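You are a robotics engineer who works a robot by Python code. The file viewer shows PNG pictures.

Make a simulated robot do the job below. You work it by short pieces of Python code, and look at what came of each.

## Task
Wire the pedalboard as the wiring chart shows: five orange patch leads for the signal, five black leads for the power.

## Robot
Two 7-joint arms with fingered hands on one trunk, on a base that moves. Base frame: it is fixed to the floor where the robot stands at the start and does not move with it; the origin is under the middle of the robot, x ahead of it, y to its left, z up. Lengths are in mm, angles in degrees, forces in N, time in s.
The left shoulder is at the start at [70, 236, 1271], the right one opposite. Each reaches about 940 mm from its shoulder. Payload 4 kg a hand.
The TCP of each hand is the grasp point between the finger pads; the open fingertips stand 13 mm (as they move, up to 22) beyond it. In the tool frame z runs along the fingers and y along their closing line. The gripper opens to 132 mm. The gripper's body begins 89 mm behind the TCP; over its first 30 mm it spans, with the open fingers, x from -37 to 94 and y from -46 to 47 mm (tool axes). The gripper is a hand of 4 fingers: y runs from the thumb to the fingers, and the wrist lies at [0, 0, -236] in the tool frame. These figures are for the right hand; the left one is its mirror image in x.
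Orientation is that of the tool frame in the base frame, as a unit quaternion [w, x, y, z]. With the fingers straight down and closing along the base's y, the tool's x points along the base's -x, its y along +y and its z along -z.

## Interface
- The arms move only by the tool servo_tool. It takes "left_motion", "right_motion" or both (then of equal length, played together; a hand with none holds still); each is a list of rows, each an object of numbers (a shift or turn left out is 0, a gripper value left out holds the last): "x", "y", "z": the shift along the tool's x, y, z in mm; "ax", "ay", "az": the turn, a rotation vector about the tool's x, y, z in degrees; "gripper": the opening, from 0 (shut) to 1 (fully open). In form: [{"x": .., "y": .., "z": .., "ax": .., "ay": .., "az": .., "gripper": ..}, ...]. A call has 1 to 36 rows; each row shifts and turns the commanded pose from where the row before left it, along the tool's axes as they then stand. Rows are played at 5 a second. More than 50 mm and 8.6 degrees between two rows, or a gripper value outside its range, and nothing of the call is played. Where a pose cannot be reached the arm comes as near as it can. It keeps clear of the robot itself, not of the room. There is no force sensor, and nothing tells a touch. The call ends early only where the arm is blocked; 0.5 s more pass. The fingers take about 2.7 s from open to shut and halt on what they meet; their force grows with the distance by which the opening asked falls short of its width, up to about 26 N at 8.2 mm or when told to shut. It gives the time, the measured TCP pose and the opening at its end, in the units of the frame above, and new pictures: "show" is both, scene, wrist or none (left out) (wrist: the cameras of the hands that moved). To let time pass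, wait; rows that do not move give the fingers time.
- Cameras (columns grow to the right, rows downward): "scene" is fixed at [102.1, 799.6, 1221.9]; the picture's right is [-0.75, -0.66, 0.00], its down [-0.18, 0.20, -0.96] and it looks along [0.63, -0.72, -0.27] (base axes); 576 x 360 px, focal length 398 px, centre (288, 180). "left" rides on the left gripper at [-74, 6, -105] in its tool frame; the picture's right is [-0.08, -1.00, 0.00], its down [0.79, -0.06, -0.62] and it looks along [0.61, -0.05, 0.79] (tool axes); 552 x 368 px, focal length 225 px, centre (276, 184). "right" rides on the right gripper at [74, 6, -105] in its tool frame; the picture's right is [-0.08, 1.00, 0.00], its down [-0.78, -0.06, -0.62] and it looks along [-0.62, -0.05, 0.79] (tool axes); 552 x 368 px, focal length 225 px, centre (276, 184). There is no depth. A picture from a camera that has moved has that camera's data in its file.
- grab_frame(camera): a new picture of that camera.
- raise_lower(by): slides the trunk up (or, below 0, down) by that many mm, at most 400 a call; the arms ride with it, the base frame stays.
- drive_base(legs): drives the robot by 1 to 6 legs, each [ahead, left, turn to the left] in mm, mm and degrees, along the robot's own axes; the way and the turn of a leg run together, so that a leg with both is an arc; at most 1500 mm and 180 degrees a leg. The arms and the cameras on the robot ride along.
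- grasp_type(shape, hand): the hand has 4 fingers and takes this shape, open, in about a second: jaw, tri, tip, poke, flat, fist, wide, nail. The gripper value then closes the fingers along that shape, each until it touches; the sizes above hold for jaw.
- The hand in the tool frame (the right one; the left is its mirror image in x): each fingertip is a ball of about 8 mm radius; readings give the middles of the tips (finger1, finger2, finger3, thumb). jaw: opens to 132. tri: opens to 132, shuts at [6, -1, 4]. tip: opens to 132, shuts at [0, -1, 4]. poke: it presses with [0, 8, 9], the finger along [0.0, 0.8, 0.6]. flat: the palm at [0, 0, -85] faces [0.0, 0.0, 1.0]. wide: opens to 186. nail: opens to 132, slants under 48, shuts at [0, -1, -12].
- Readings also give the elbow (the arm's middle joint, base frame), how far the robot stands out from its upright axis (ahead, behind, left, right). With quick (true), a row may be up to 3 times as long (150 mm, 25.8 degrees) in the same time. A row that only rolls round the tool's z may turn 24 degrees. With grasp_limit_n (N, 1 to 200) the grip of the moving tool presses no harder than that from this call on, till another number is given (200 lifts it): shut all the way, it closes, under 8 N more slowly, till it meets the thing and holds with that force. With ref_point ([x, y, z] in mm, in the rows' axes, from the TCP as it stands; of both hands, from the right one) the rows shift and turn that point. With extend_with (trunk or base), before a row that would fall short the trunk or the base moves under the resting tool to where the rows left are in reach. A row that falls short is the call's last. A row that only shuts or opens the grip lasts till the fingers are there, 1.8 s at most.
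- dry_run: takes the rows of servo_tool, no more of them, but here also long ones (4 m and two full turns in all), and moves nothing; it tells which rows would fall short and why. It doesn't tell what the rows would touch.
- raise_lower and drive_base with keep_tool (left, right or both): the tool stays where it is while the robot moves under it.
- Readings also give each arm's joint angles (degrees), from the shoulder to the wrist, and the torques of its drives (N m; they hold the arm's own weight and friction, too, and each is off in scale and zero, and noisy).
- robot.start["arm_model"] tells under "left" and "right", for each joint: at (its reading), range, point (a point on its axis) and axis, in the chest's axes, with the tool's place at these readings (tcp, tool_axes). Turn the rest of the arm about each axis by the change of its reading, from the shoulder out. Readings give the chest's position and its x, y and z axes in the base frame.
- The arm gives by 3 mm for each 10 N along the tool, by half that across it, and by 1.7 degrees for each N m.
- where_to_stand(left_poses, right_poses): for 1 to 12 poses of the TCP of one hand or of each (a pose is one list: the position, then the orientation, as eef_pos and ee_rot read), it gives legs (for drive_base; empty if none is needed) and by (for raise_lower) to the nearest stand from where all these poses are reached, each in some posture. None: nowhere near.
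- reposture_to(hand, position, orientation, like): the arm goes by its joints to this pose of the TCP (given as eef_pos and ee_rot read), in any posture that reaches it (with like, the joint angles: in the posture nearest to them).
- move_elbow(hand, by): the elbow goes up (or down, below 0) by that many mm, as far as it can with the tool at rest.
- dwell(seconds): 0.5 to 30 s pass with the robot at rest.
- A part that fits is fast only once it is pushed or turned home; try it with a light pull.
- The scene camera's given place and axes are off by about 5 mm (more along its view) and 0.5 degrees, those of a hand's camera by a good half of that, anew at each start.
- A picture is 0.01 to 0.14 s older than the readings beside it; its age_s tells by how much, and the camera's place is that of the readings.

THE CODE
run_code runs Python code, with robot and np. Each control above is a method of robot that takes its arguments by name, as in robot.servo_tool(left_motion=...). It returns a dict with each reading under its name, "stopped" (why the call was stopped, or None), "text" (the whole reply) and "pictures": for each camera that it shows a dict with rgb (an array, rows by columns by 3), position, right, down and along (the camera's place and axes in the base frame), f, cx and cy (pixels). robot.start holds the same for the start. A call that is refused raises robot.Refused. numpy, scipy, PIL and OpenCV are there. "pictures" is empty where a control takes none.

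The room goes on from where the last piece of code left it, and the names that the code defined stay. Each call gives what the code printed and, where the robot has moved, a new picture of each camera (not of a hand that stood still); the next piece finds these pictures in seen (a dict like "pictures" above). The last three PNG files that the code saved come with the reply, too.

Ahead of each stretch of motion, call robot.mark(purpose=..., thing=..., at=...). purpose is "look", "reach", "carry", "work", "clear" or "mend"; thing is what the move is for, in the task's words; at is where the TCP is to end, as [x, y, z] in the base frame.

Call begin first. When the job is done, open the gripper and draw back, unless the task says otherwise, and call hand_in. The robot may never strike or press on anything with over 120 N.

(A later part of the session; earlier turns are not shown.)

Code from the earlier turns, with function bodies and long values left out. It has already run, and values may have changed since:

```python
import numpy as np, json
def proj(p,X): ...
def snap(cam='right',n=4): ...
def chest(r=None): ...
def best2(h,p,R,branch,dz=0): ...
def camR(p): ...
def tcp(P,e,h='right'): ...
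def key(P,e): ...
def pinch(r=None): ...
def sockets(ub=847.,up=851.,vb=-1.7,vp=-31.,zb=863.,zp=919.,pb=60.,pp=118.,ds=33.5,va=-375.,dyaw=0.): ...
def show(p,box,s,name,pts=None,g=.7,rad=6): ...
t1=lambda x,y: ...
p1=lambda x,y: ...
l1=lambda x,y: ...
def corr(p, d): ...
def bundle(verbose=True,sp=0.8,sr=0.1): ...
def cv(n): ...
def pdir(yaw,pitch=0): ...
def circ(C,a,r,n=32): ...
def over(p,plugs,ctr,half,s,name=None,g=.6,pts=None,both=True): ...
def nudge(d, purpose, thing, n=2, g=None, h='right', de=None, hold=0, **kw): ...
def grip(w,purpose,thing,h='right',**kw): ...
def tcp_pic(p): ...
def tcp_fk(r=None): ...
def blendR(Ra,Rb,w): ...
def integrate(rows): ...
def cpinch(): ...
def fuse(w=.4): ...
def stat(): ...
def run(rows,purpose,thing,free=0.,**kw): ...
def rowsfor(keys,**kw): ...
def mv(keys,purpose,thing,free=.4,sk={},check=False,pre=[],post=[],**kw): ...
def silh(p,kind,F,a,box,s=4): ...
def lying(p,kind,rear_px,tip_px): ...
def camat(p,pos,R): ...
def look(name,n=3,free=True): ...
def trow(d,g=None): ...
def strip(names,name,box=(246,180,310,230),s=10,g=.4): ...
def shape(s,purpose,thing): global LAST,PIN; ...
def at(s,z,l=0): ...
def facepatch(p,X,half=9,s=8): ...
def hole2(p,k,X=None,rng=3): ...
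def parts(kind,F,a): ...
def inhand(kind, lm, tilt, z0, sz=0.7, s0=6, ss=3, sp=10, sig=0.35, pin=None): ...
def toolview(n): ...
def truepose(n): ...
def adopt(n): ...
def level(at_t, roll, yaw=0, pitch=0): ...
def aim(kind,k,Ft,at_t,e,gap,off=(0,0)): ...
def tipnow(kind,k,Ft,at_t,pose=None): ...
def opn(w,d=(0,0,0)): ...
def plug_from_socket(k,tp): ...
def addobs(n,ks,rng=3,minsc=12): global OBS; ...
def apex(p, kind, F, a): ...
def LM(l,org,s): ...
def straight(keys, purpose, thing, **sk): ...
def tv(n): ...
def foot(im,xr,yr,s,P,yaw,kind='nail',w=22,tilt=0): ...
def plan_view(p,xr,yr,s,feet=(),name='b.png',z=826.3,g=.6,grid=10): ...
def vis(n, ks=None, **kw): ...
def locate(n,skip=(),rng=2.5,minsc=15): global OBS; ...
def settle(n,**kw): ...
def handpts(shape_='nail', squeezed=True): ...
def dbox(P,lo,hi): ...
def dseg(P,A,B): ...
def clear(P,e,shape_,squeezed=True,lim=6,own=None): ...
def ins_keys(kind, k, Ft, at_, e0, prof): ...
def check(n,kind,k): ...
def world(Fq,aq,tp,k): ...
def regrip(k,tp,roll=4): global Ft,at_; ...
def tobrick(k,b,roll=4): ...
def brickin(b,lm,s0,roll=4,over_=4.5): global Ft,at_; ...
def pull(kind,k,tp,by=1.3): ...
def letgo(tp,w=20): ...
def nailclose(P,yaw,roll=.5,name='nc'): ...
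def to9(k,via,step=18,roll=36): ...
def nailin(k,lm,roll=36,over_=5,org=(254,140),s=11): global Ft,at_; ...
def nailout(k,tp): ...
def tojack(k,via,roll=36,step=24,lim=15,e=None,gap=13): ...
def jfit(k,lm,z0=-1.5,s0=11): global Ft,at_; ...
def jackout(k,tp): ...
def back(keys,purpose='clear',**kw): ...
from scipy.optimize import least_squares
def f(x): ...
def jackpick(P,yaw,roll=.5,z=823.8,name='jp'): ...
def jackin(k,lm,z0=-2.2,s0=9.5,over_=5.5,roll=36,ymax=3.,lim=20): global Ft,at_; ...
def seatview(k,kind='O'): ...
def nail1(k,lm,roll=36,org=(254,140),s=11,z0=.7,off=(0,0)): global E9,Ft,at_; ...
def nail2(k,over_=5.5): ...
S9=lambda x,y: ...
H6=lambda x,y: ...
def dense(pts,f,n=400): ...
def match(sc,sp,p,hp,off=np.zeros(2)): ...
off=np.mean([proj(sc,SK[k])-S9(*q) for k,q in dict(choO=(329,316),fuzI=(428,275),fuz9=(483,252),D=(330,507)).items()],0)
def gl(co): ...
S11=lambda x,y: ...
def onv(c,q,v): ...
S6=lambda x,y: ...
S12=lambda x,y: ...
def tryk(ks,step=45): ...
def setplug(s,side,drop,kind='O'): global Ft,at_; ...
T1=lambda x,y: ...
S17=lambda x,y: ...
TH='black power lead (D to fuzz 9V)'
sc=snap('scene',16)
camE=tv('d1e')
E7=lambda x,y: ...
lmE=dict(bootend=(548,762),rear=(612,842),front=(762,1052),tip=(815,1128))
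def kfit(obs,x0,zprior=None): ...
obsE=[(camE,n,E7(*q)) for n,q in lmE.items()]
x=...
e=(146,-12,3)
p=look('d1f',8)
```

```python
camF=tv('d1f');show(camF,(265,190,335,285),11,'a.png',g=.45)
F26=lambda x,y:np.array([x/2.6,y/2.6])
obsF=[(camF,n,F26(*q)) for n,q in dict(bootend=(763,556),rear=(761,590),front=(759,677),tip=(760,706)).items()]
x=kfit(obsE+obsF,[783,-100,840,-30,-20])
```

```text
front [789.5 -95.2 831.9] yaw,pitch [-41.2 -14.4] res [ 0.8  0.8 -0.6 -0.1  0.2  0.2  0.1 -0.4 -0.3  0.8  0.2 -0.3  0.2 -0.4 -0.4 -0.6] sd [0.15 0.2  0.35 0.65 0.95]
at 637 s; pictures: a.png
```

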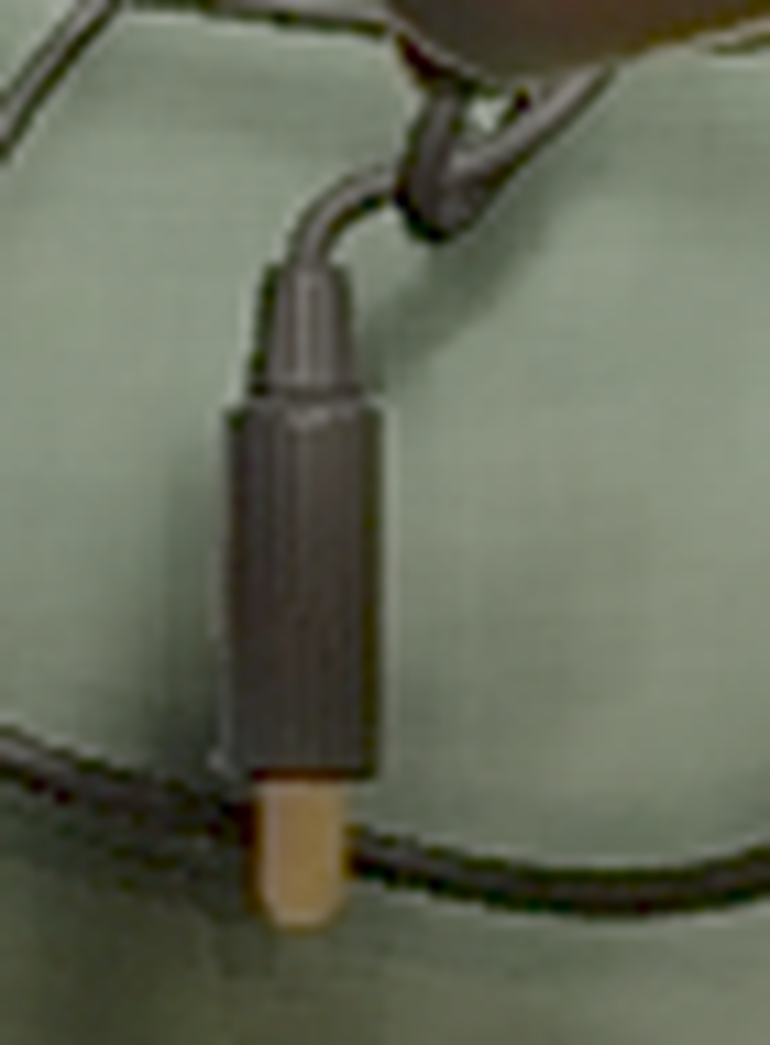

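```python
e=(146,-13,6);Pd=np.array([779.2,-86.2,834.0])
for Q in [(762,-80,865),(769,-80,845),Pd]:clear(Q,e,'nail',squeezed=False,lim=8)
r=mv([((763,-80,862),e),((772,-82,844),e),(Pd,e)],'mend',TH,step=12,blend=8,g=19/132,check=True,sk=dict(grasp_limit_n=5))
look('d1g',3,free=False)
r=run([dict(gripper=0.),dict(x=0.)],'mend',TH,grasp_limit_n=6);print(r['right_fingertips'])
look('d1h',3,free=False)
strip(['d1g','d1h'],'a.png',box=(226,125,326,235),s=7,g=.4)
```

```text
clear: {}
clear: {}
clear: {'cam/fuz': -2.2, 'cam/cho': 7.1, 'thumb/table': 7.3}
t 639.3 | pinch [778.93 -87.83 834.26] meas-cmd [-0.26 -1.61  0.26] ypr [146.15 -12.91   5.86] d [ 0.15  0.09 -0.14] w 20.2 | q [76, 41, -122, 80, -55, -16, -84] tq [18.22, 3.41, 6.22, -0.02, -0.35, -0.3, 0.06]
t 641.0 | pinch [778.9  -88.03 834.36] meas-cmd [-0.19 -1.16  0.25] ypr [146.15 -12.91   5.86] d [ 0.09  0.05 -0.09] w 5.7 | q [76, 41, -122, 80, -55, -16, -84] tq [17.99, 2.52, 5.92, 0.06, -0.38, -0.23, -0.06]
[[22.0, 89.0, -1.8], [-0.3, 8.8, -11.5], [-22.6, 88.6, -1.8], [-0.1, -13.7, -12.7]]
at 641 s; pictures: scene, right, a.png
```

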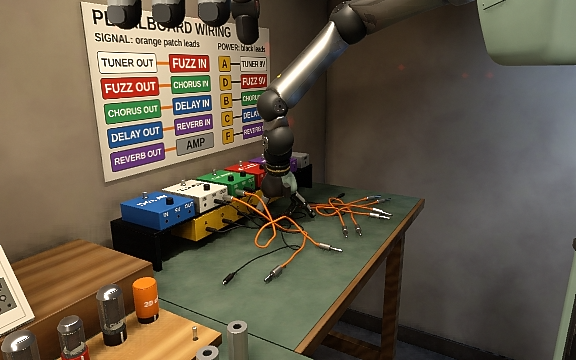

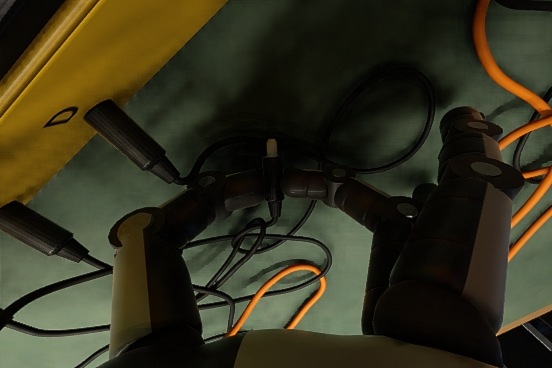

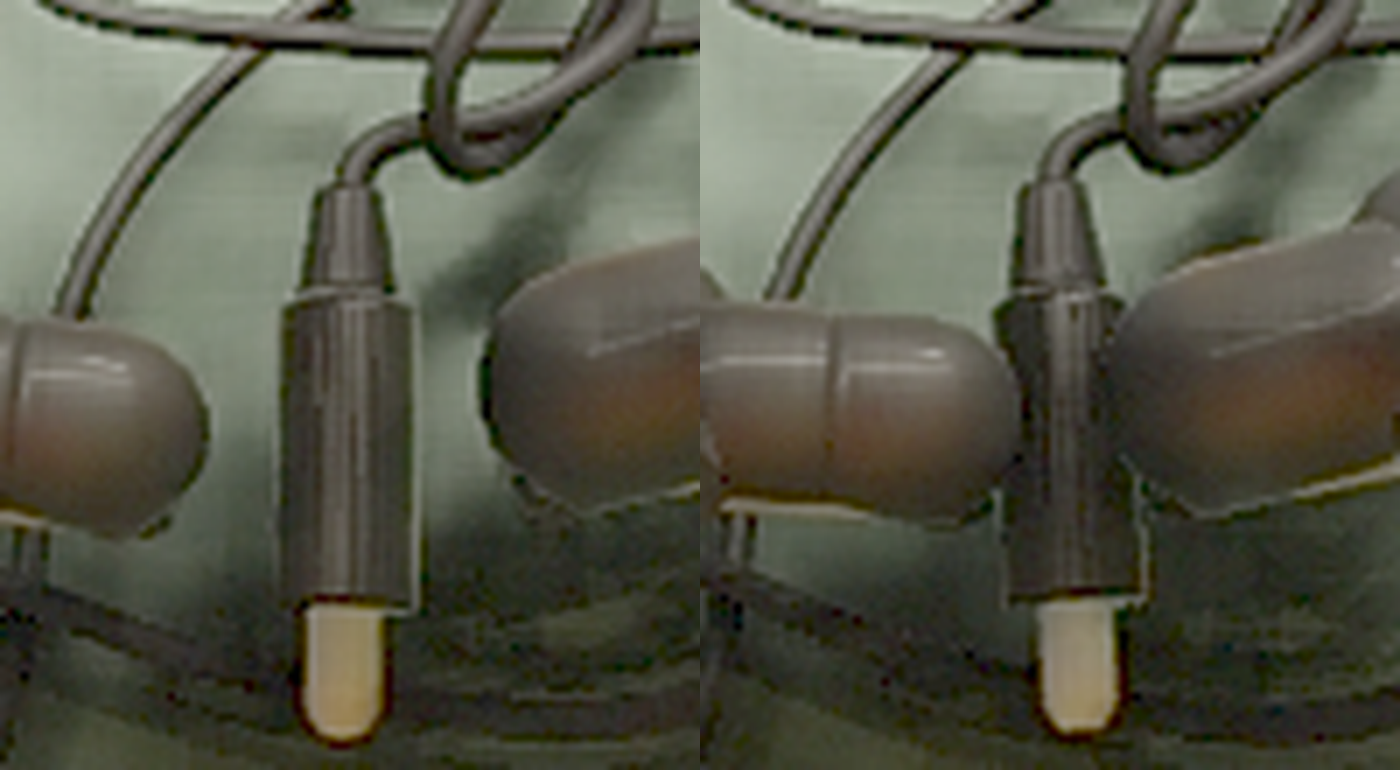

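```python
r=mv([((760,-88,862),(135,-14,6)),((735,-88,900),(95,-18,4)),((716,-100,935),(65,-22,2))],'mend',TH,step=30,check=True,sk=dict(grasp_limit_n=12));print(r['right_fingertips'])
p=look('d1i',6);show(p,(0,0,552,368),2.6,'a.png',g=.45)
show(snap('scene',6),(205,150,335,280),8,'b.png',g=.6)
```

```text
t 644.8 | pinch [716.51 -99.43 934.  ] meas-cmd [ 0.52  0.58 -1.01] ypr [ 65.12 -21.84   2.05] d [0.12 0.16 0.05] w 4.9 | q [88, 40, -124, 87, -76, 3, 3] tq [18.79, 0.91, 6.57, -0.68, -1.15, 0.23, -0.02]
[[23.1, 78.1, 2.9], [-0.3, 8.8, -11.5], [-22.6, 79.7, 4.4], [-0.5, -13.1, -12.8]]
at 645 s; pictures: scene, right, a.png, b.png
```

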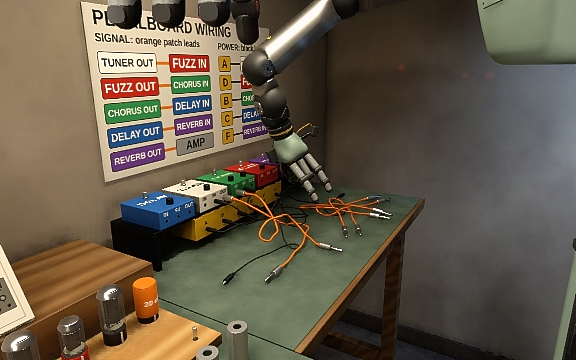

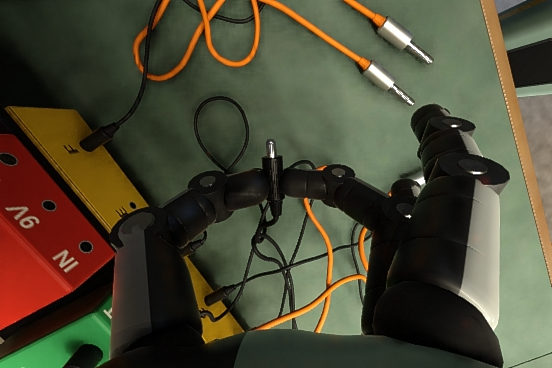

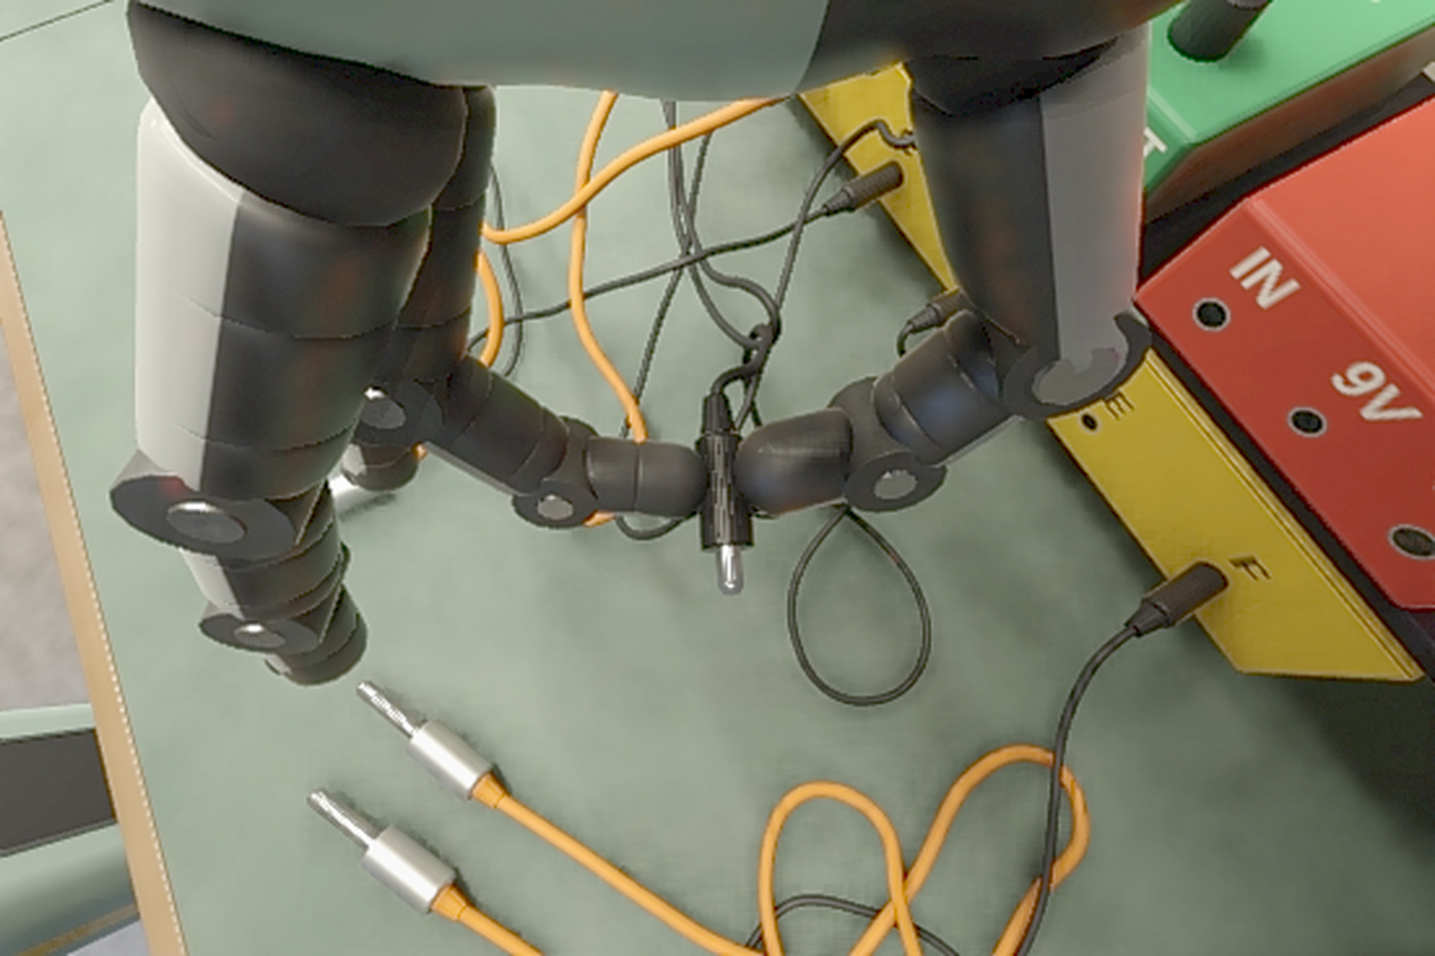

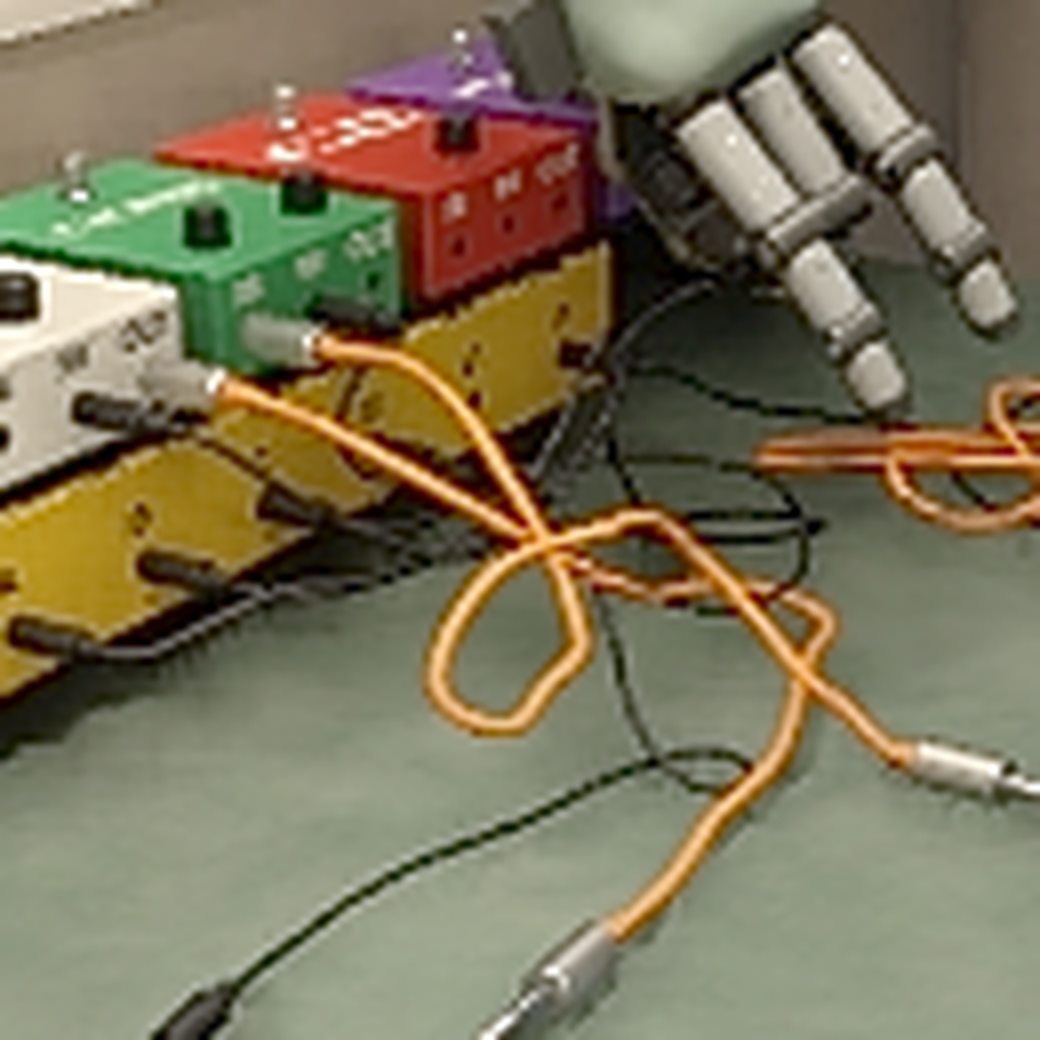

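```python
r=mv([((695,-112,1000),(55,-26,2))],'mend',TH,step=20,check=True);print(r['right_fingertips'])
p=look('d1j',6);show(p,(150,0,450,300),4,'a.png',g=.45)
show(snap('scene',6),(205,130,335,270),8,'b.png',g=.6)
```

```text
t 646.5 | pinch [ 694.76 -114.43 1002.06] meas-cmd [-0.25 -2.46  2.07] ypr [ 55.16 -26.15   2.03] d [ 0.16 -0.15  0.03] w 4.9 | q [100, 41, -131, 95, -80, 14, 14] tq [17.68, -1.72, 6.81, -1.21, -1.15, 0.31, -0.02]
[[23.1, 78.1, 2.9], [-0.3, 8.8, -11.5], [-22.6, 79.7, 4.4], [-0.5, -13.1, -12.8]]
at 647 s; pictures: scene, right, a.png, b.png
```

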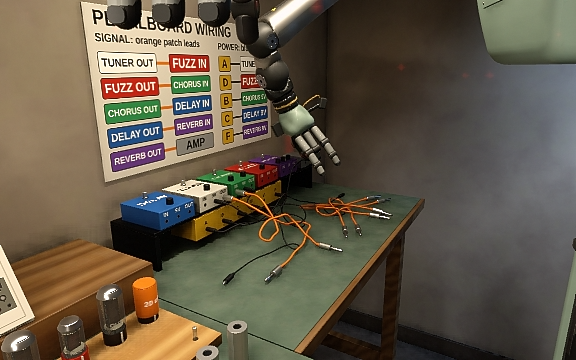

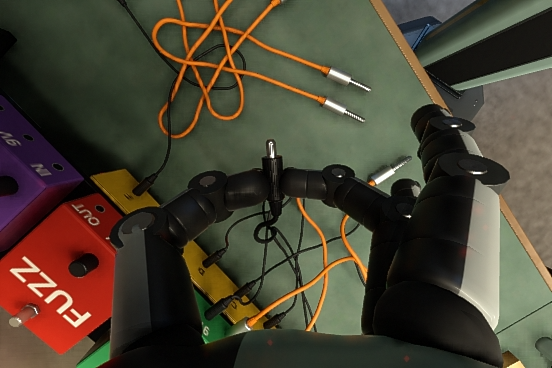

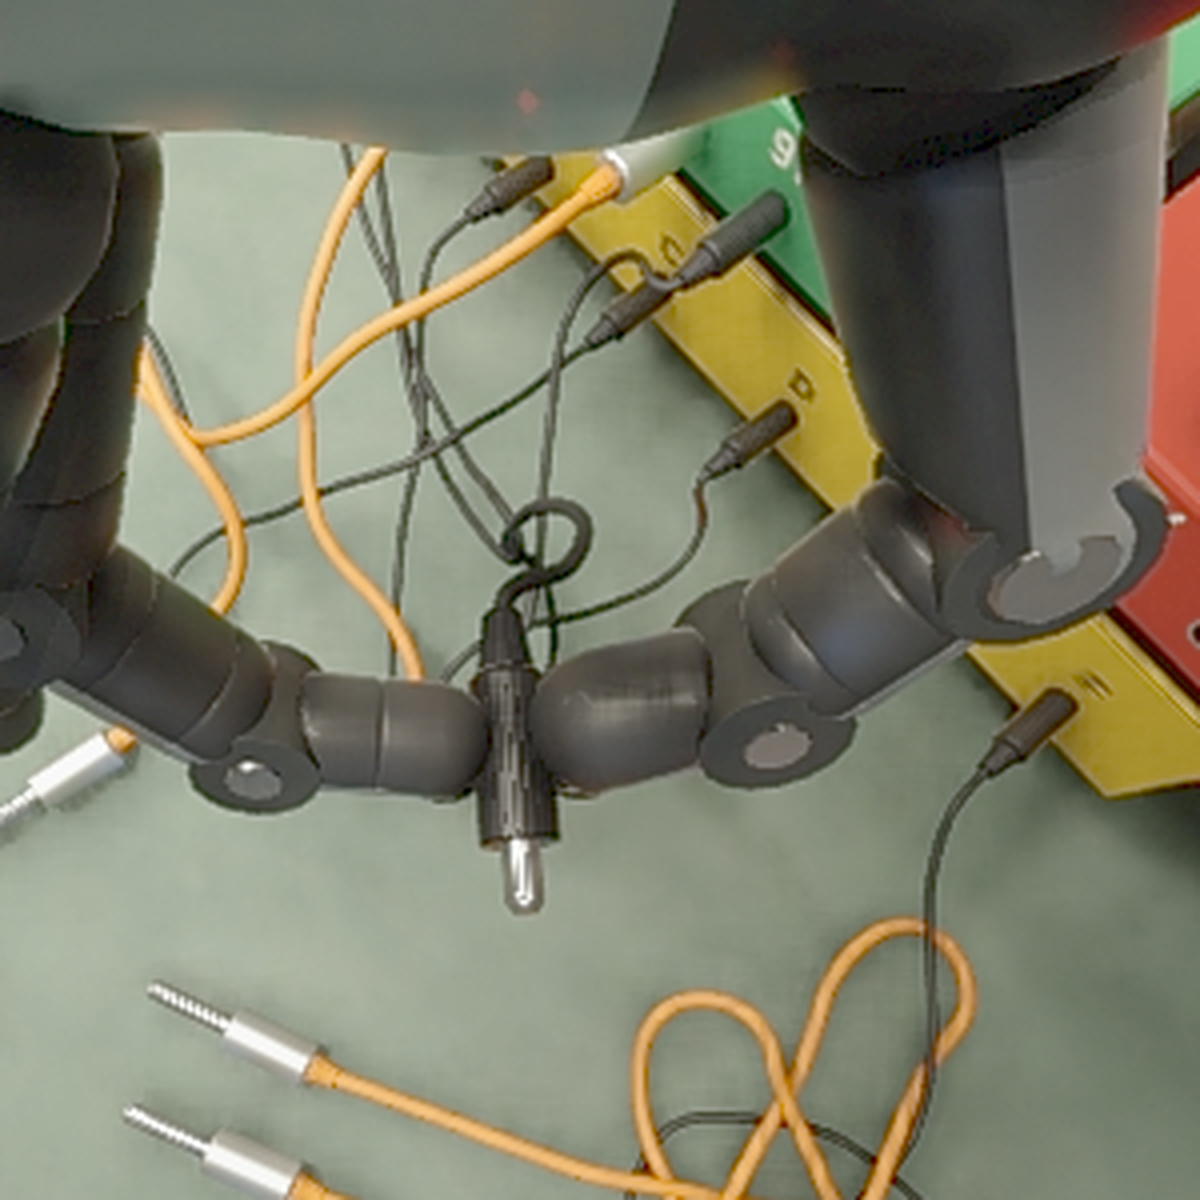

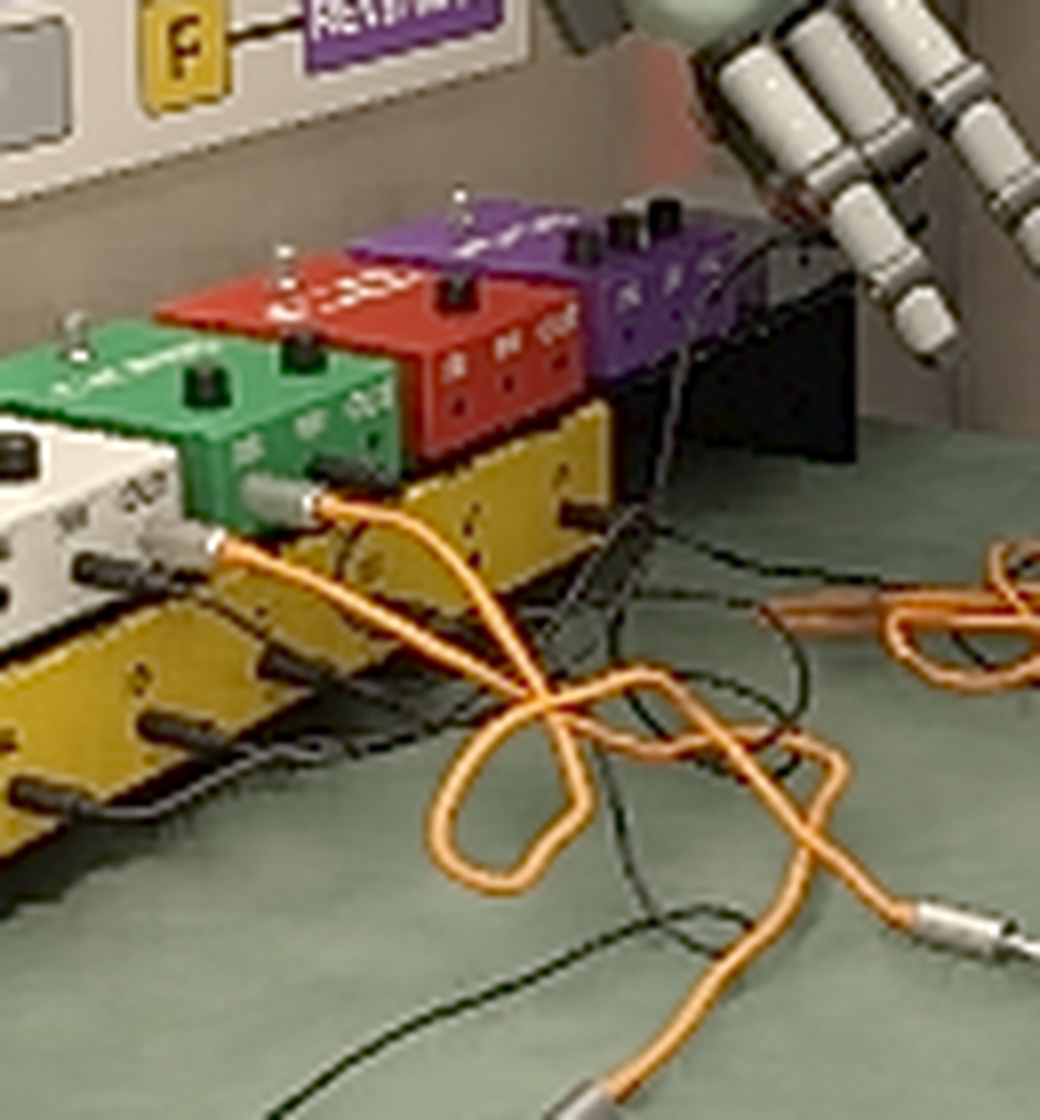

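```python
r=mv([((680,-120,1062),(55,-26,2))],'mend',TH,step=24,check=True)
show(snap('scene',4),(205,110,335,270),6.5,'c.png',g=.6)
e=(68,-24,14);Pl=np.array([664,-116,832.]);clear(Pl,e,'nail',lim=8)
r=mv([((655,-135,960),(62,-25,8)),(Pl,e)],'mend',TH,step=32,check=True)
p=look('d1k',4);show(p,(0,0,552,368),2.4,'a.png',g=.45)
show(snap('scene',4),(205,150,365,290),7,'b.png',g=.6)
```

```text
t 648.2 | pinch [ 678.17 -121.09 1062.57] meas-cmd [-1.82 -1.11  0.57] ypr [ 55.33 -26.06   2.01] d [ 0.33 -0.06  0.01] w 4.7 | q [113, 42, -138, 104, -80, 20, 17] tq [16.82, -3.37, 6.8, -1.66, -1.14, 0.39, -0.01]
clear: {'thumb/table': 0.1, 'wingF/table': 2.9}
t 650.7 | pinch [ 663.8  -115.9   832.19] meas-cmd [-0.16  0.11  0.18] ypr [ 67.83 -23.94  13.65] d [-0.17  0.06 -0.35] w 4.7 | q [77, 34, -131, 74, -66, 12, -8] tq [18.41, 2.89, 4.93, -0.44, -0.85, 0.22, 0.12]
at 651 s; pictures: scene, right, c.png, a.png, b.png
```

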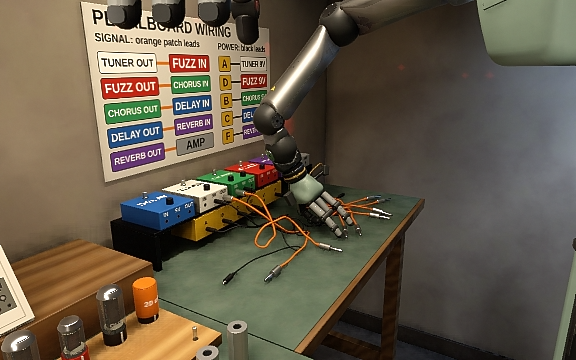

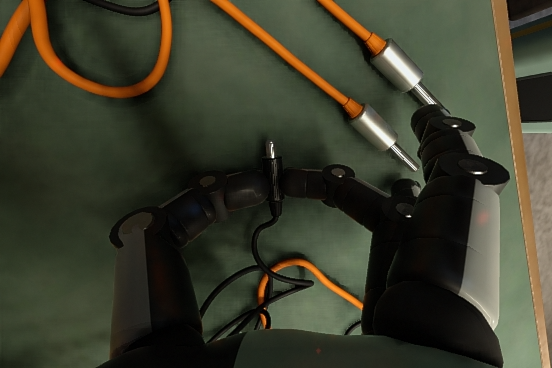

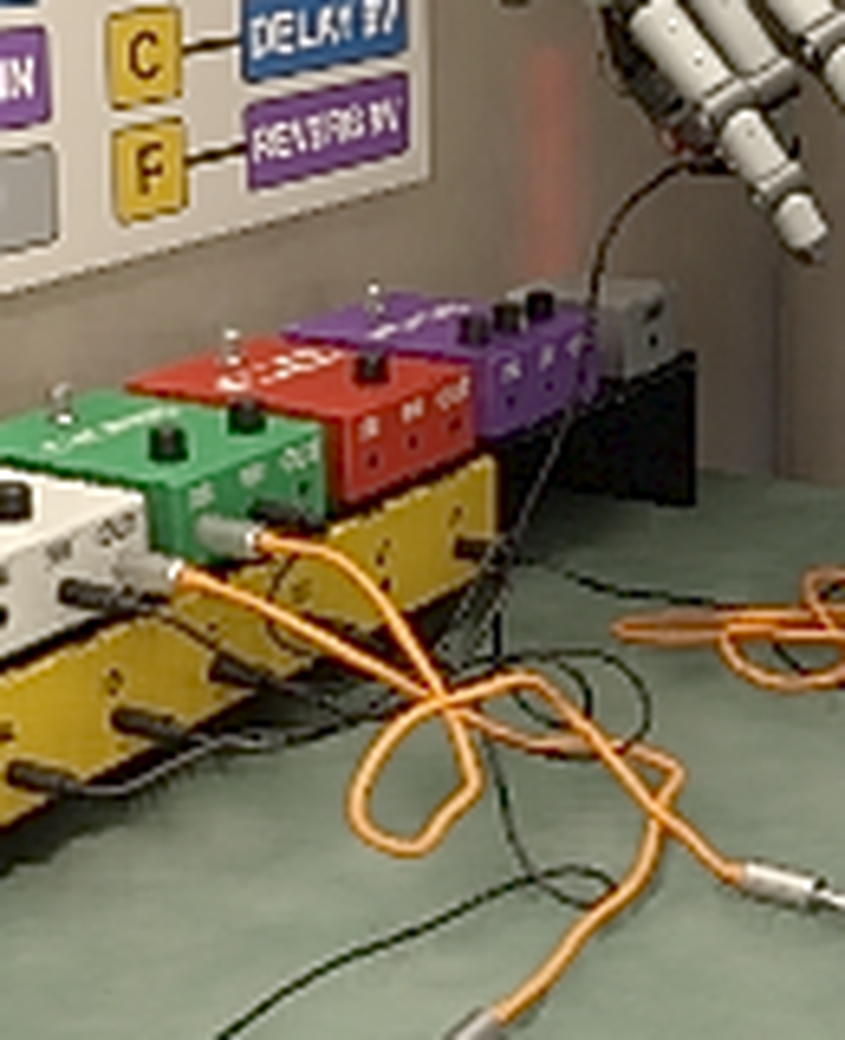

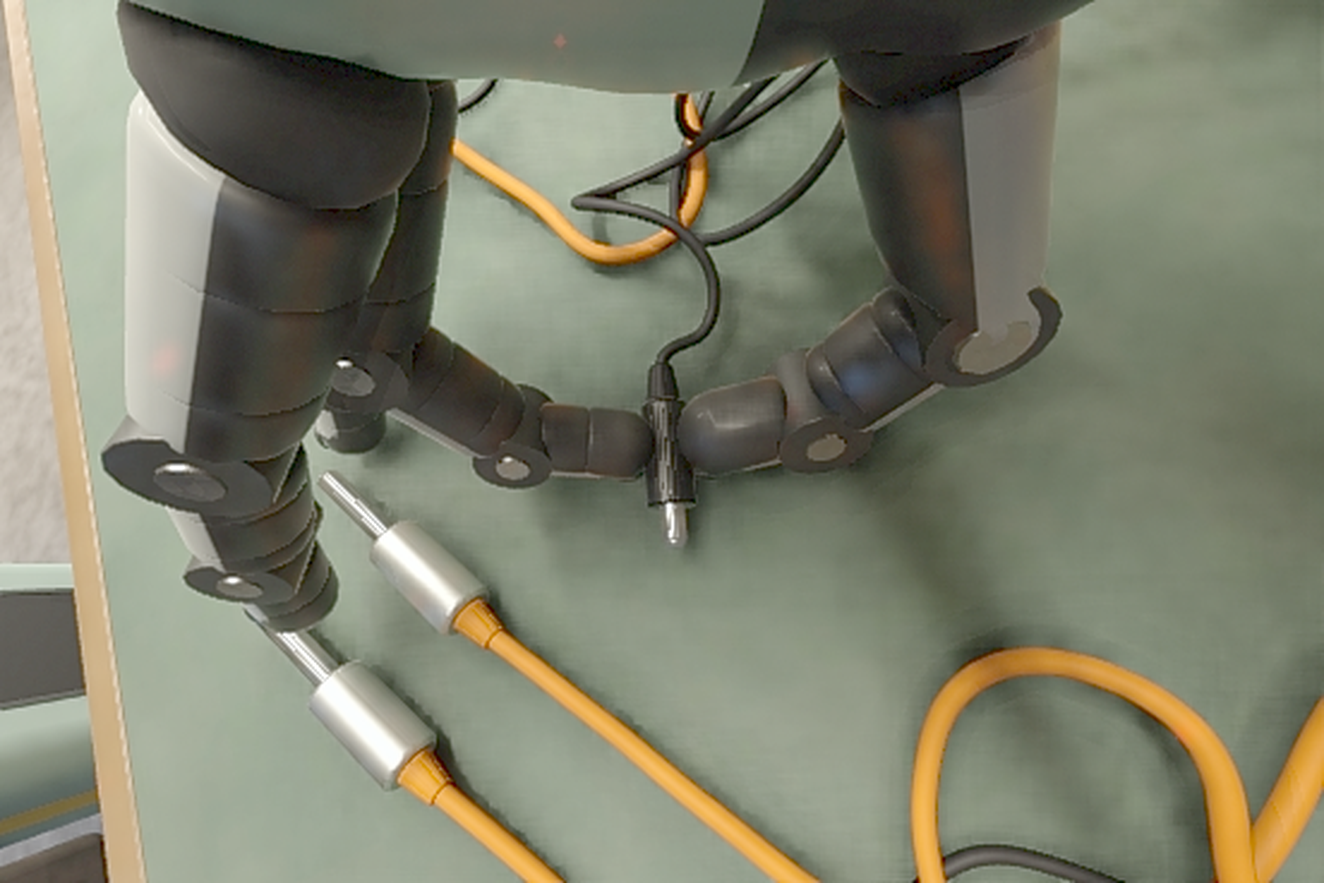

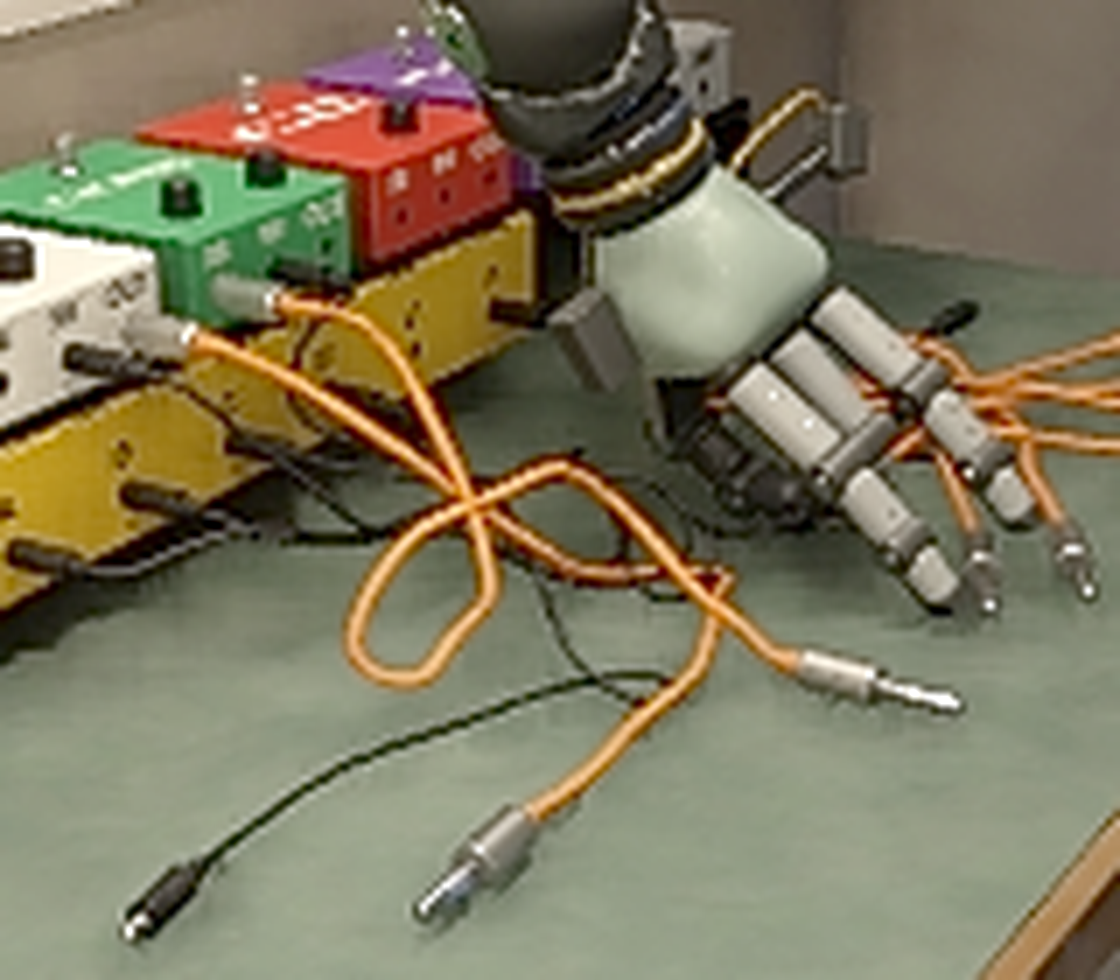

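```python
r=run([trow([0,0,0],26),dict(x=0.),trow([3,4,12]),trow([4,8,25]),trow([2,4,20])],'mend',TH,grasp_limit_n=200,free=.4)
p=look('d1l',5)
plan_view(tv('d1l'),(590,790),(-200,-20),6,[],name='c.png',g=.5)
```

```text
t 653.4 | pinch [675.69 -98.27 888.1 ] meas-cmd [ 2.75  1.32 -0.88] ypr [ 67.84 -23.71  13.75] d [-0.07  0.28 -0.08] w 25.6 | q [83, 36, -128, 81, -72, 13, -6] tq [17.5, 1.41, 5.1, -0.78, -1.14, 0.38, -0.06]
at 653 s; pictures: scene, right, c.png
```

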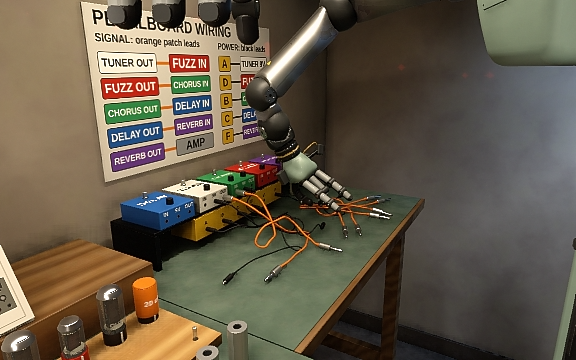

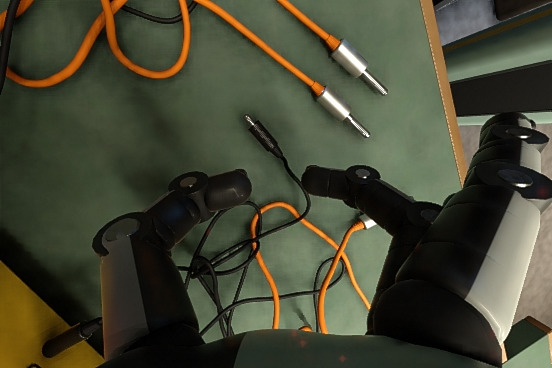

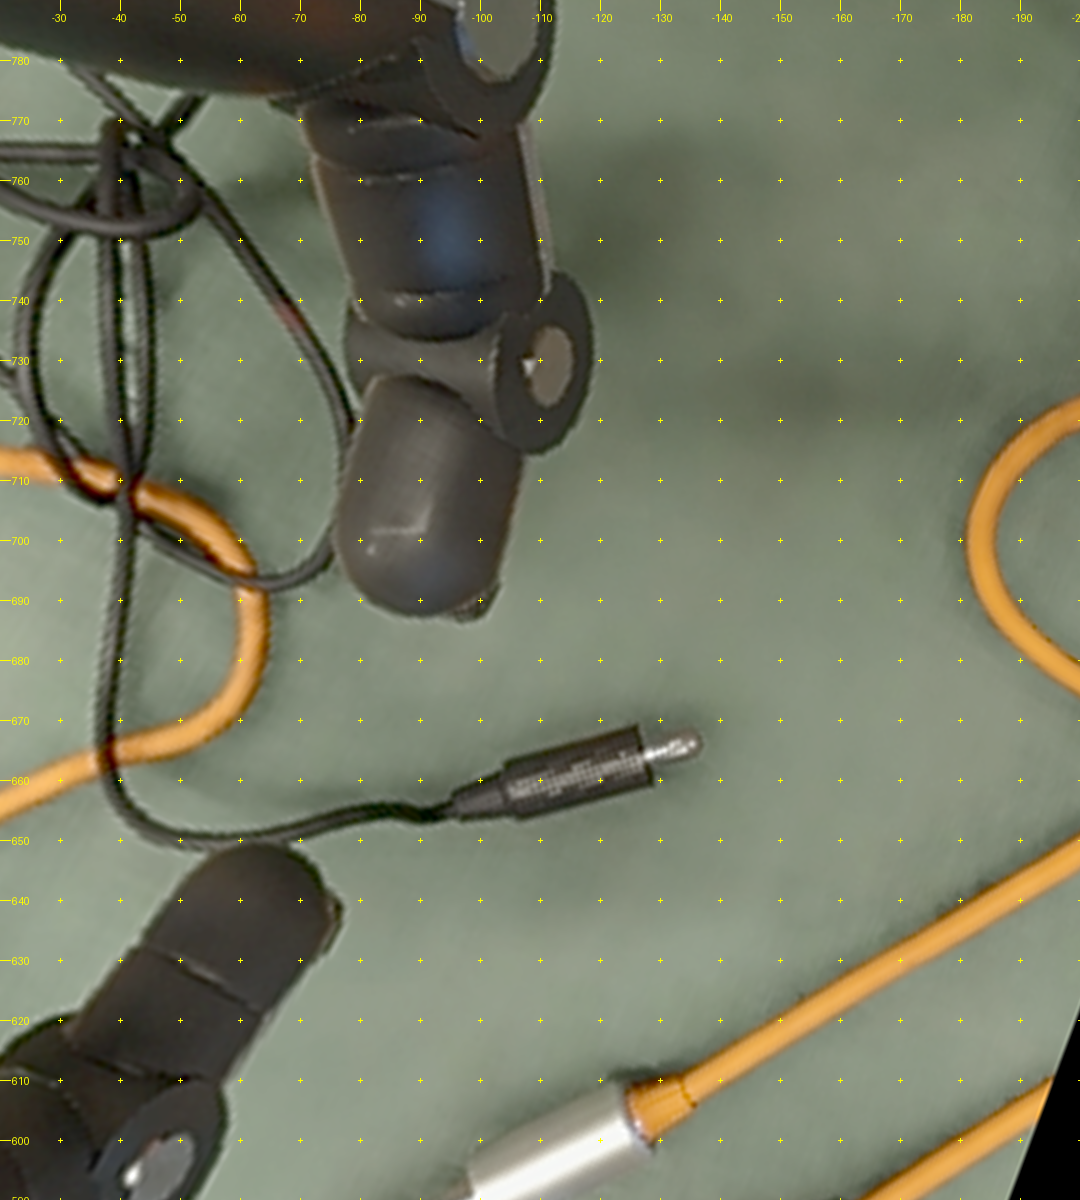

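```python
e=(-93,0,.5)
r=mv([((668,-112,905),(10,-8,8)),((662,-111,885),(-80,0,2)),((660.2,-111.3,843),e)],'reach',TH,step=40,g=19/132,check=True)
p=look('d1m',5)
plan_view(tv('d1m'),(590,790),(-180,-50),6,[((660.2,-111.3),-93,'nail',19)],name='c.png',g=.5)
```

```text
t 658.7 | pinch [ 658.37 -112.65  841.59] meas-cmd [-1.85 -1.34 -1.41] ypr [-93.14  -0.14   0.33] d [-0.14 -0.14 -0.17] w 19.4 | q [64, 63, -107, 102, -52, -20, 149] tq [12.55, 6.54, 6.42, 2.32, 0.06, -0.05, 0.01]
at 659 s; pictures: scene, right, c.png
```

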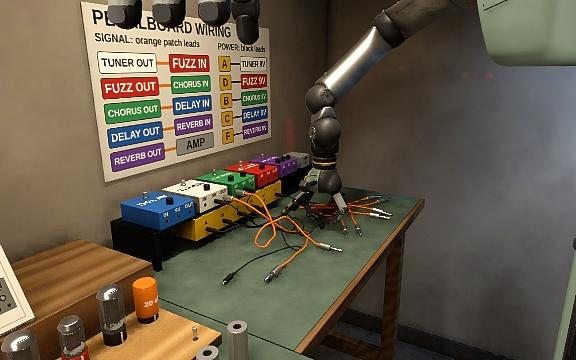

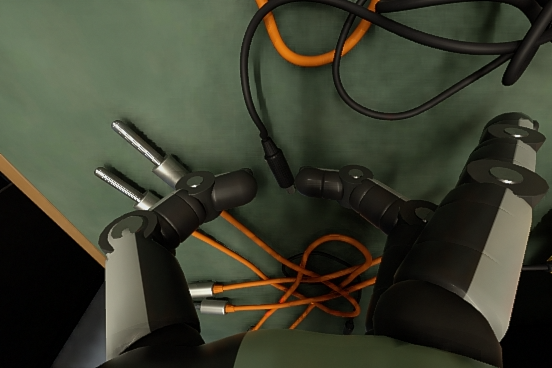

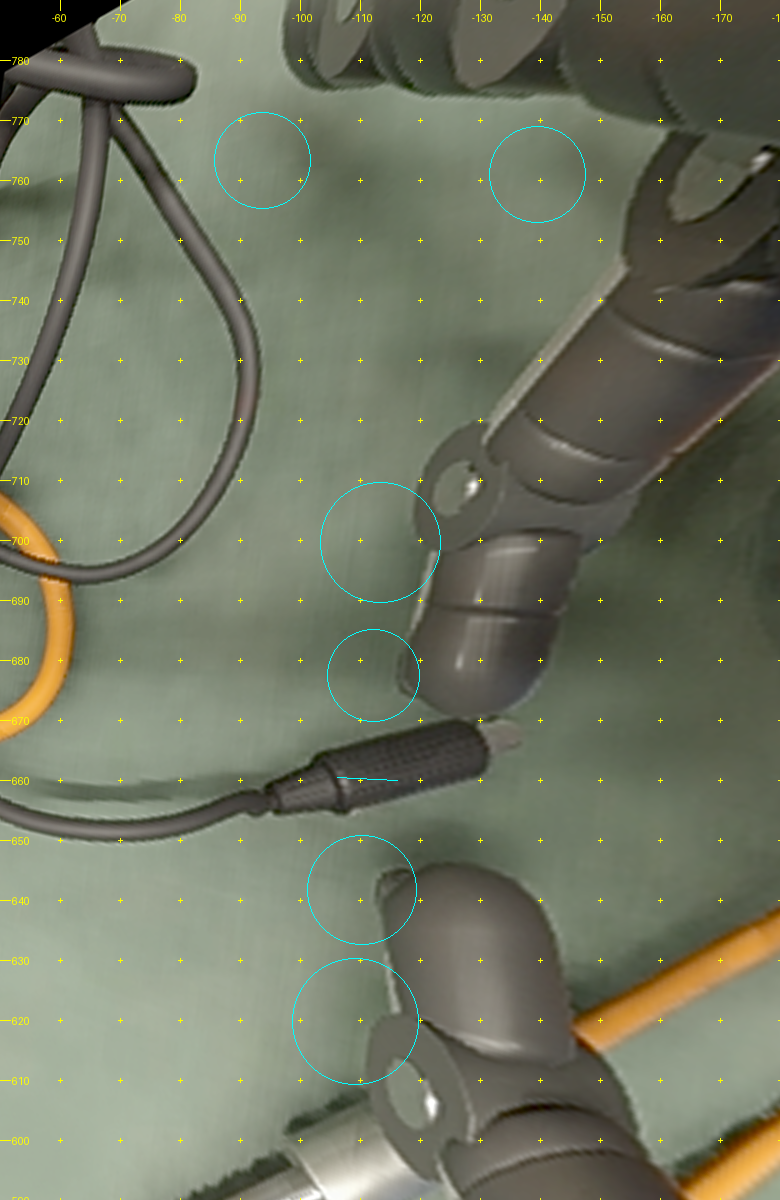

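```python
r=straight([((661.2,-111,833),(-89,0,.5))],'reach',TH,grasp_limit_n=5)
ok=nailclose((661.2,-111),-88,.5)
p=look('d1n',4);show(p,(254,140,304,225),11,'a.png',g=.4);print(ok)
```

```text
t 659.4 | pinch [ 660.85 -111.99  832.79] meas-cmd [-0.37 -0.97 -0.21] ypr [-88.66  -0.13   0.34] d [ 0.34 -0.13 -0.16] w 19.4 | q [63, 61, -107, 100, -51, -20, 144] tq [12.59, 6.6, 6.43, 2.45, 0.09, -0.07, 0.03]
t 660.1 | pinch [ 661.19 -111.23  825.19] meas-cmd [-0.02 -0.24  0.39] ypr [-87.84   0.13   0.39] d [ 0.16  0.13 -0.11] w 19.4 | q [64, 60, -110, 99, -49, -19, 143] tq [11.96, 5.97, 5.99, 1.81, 0.05, 0.13, 0.05]
t 661.4 | pinch [ 661.84 -111.46  825.39] meas-cmd [ 0.65 -0.47  0.59] ypr [-87.76   0.15   0.55] d [0.24 0.15 0.05] w 6.6 | q [64, 60, -110, 100, -49, -20, 143] tq [12.29, 6.02, 5.77, 2.78, -0.12, 0.32, 0.09]
t 662.5 | pinch [ 662.01 -112.22  852.69] meas-cmd [ 0.81 -1.22 -2.11] ypr [-87.76   0.06   0.48] d [ 0.24  0.06 -0.02] w 6.0 | q [67, 63, -108, 104, -54, -19, 145] tq [12.28, 4.89, 6.87, 1.86, -0.07, 0.09, 0.11]
[[22.8, 91.5, -3.1], [0.0, 10.2, -11.6], [-23.1, 91.8, -2.1], [-0.5, -14.0, -12.6]]
True
at 663 s; pictures: scene, right, a.png
```

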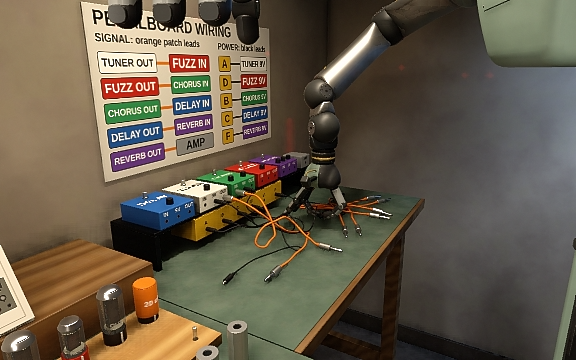

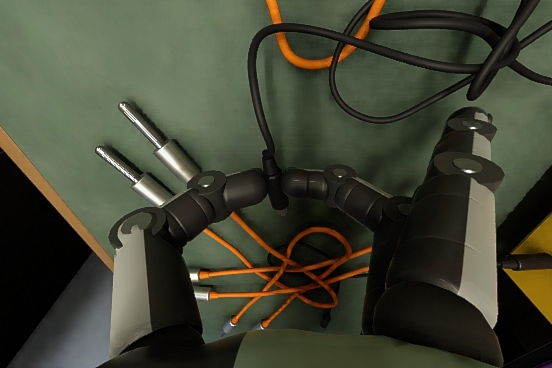

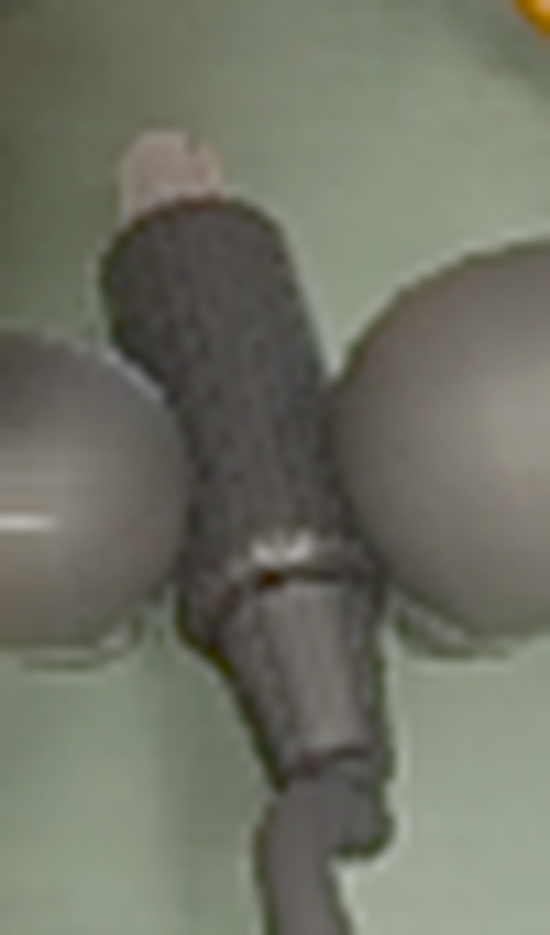

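```python
to9('fuz9',[((682,-148,888),(-72,0,10)),((755,-160,932),(-14,-2,31))],step=30)
show(snap('scene',4),(200,130,370,290),6,'b.png',g=.65)
```

```text
t 667.0 | pinch [ 808.7  -148.64  921.43] meas-cmd [1.35 0.31 0.05] ypr [-0.1  -2.88 35.85] d [-0.1   0.12 -0.15] w 4.1 | q [72, 66, -110, 68, -37, 39, 32] tq [14.15, 6.42, 7.42, -0.73, 0.61, 0.6, 0.12]
[[22.6, 76.9, 2.6], [0.2, 9.1, -11.7], [-23.1, 77.0, 4.2], [0.0, -13.1, -13.4]]
sockets ['fuzI', 'fuz9', 'fuzO'] worst px 0.06 | true-cmd [0.62 0.75 0.19]
at 667 s; pictures: scene, right, a.png, b.png
```

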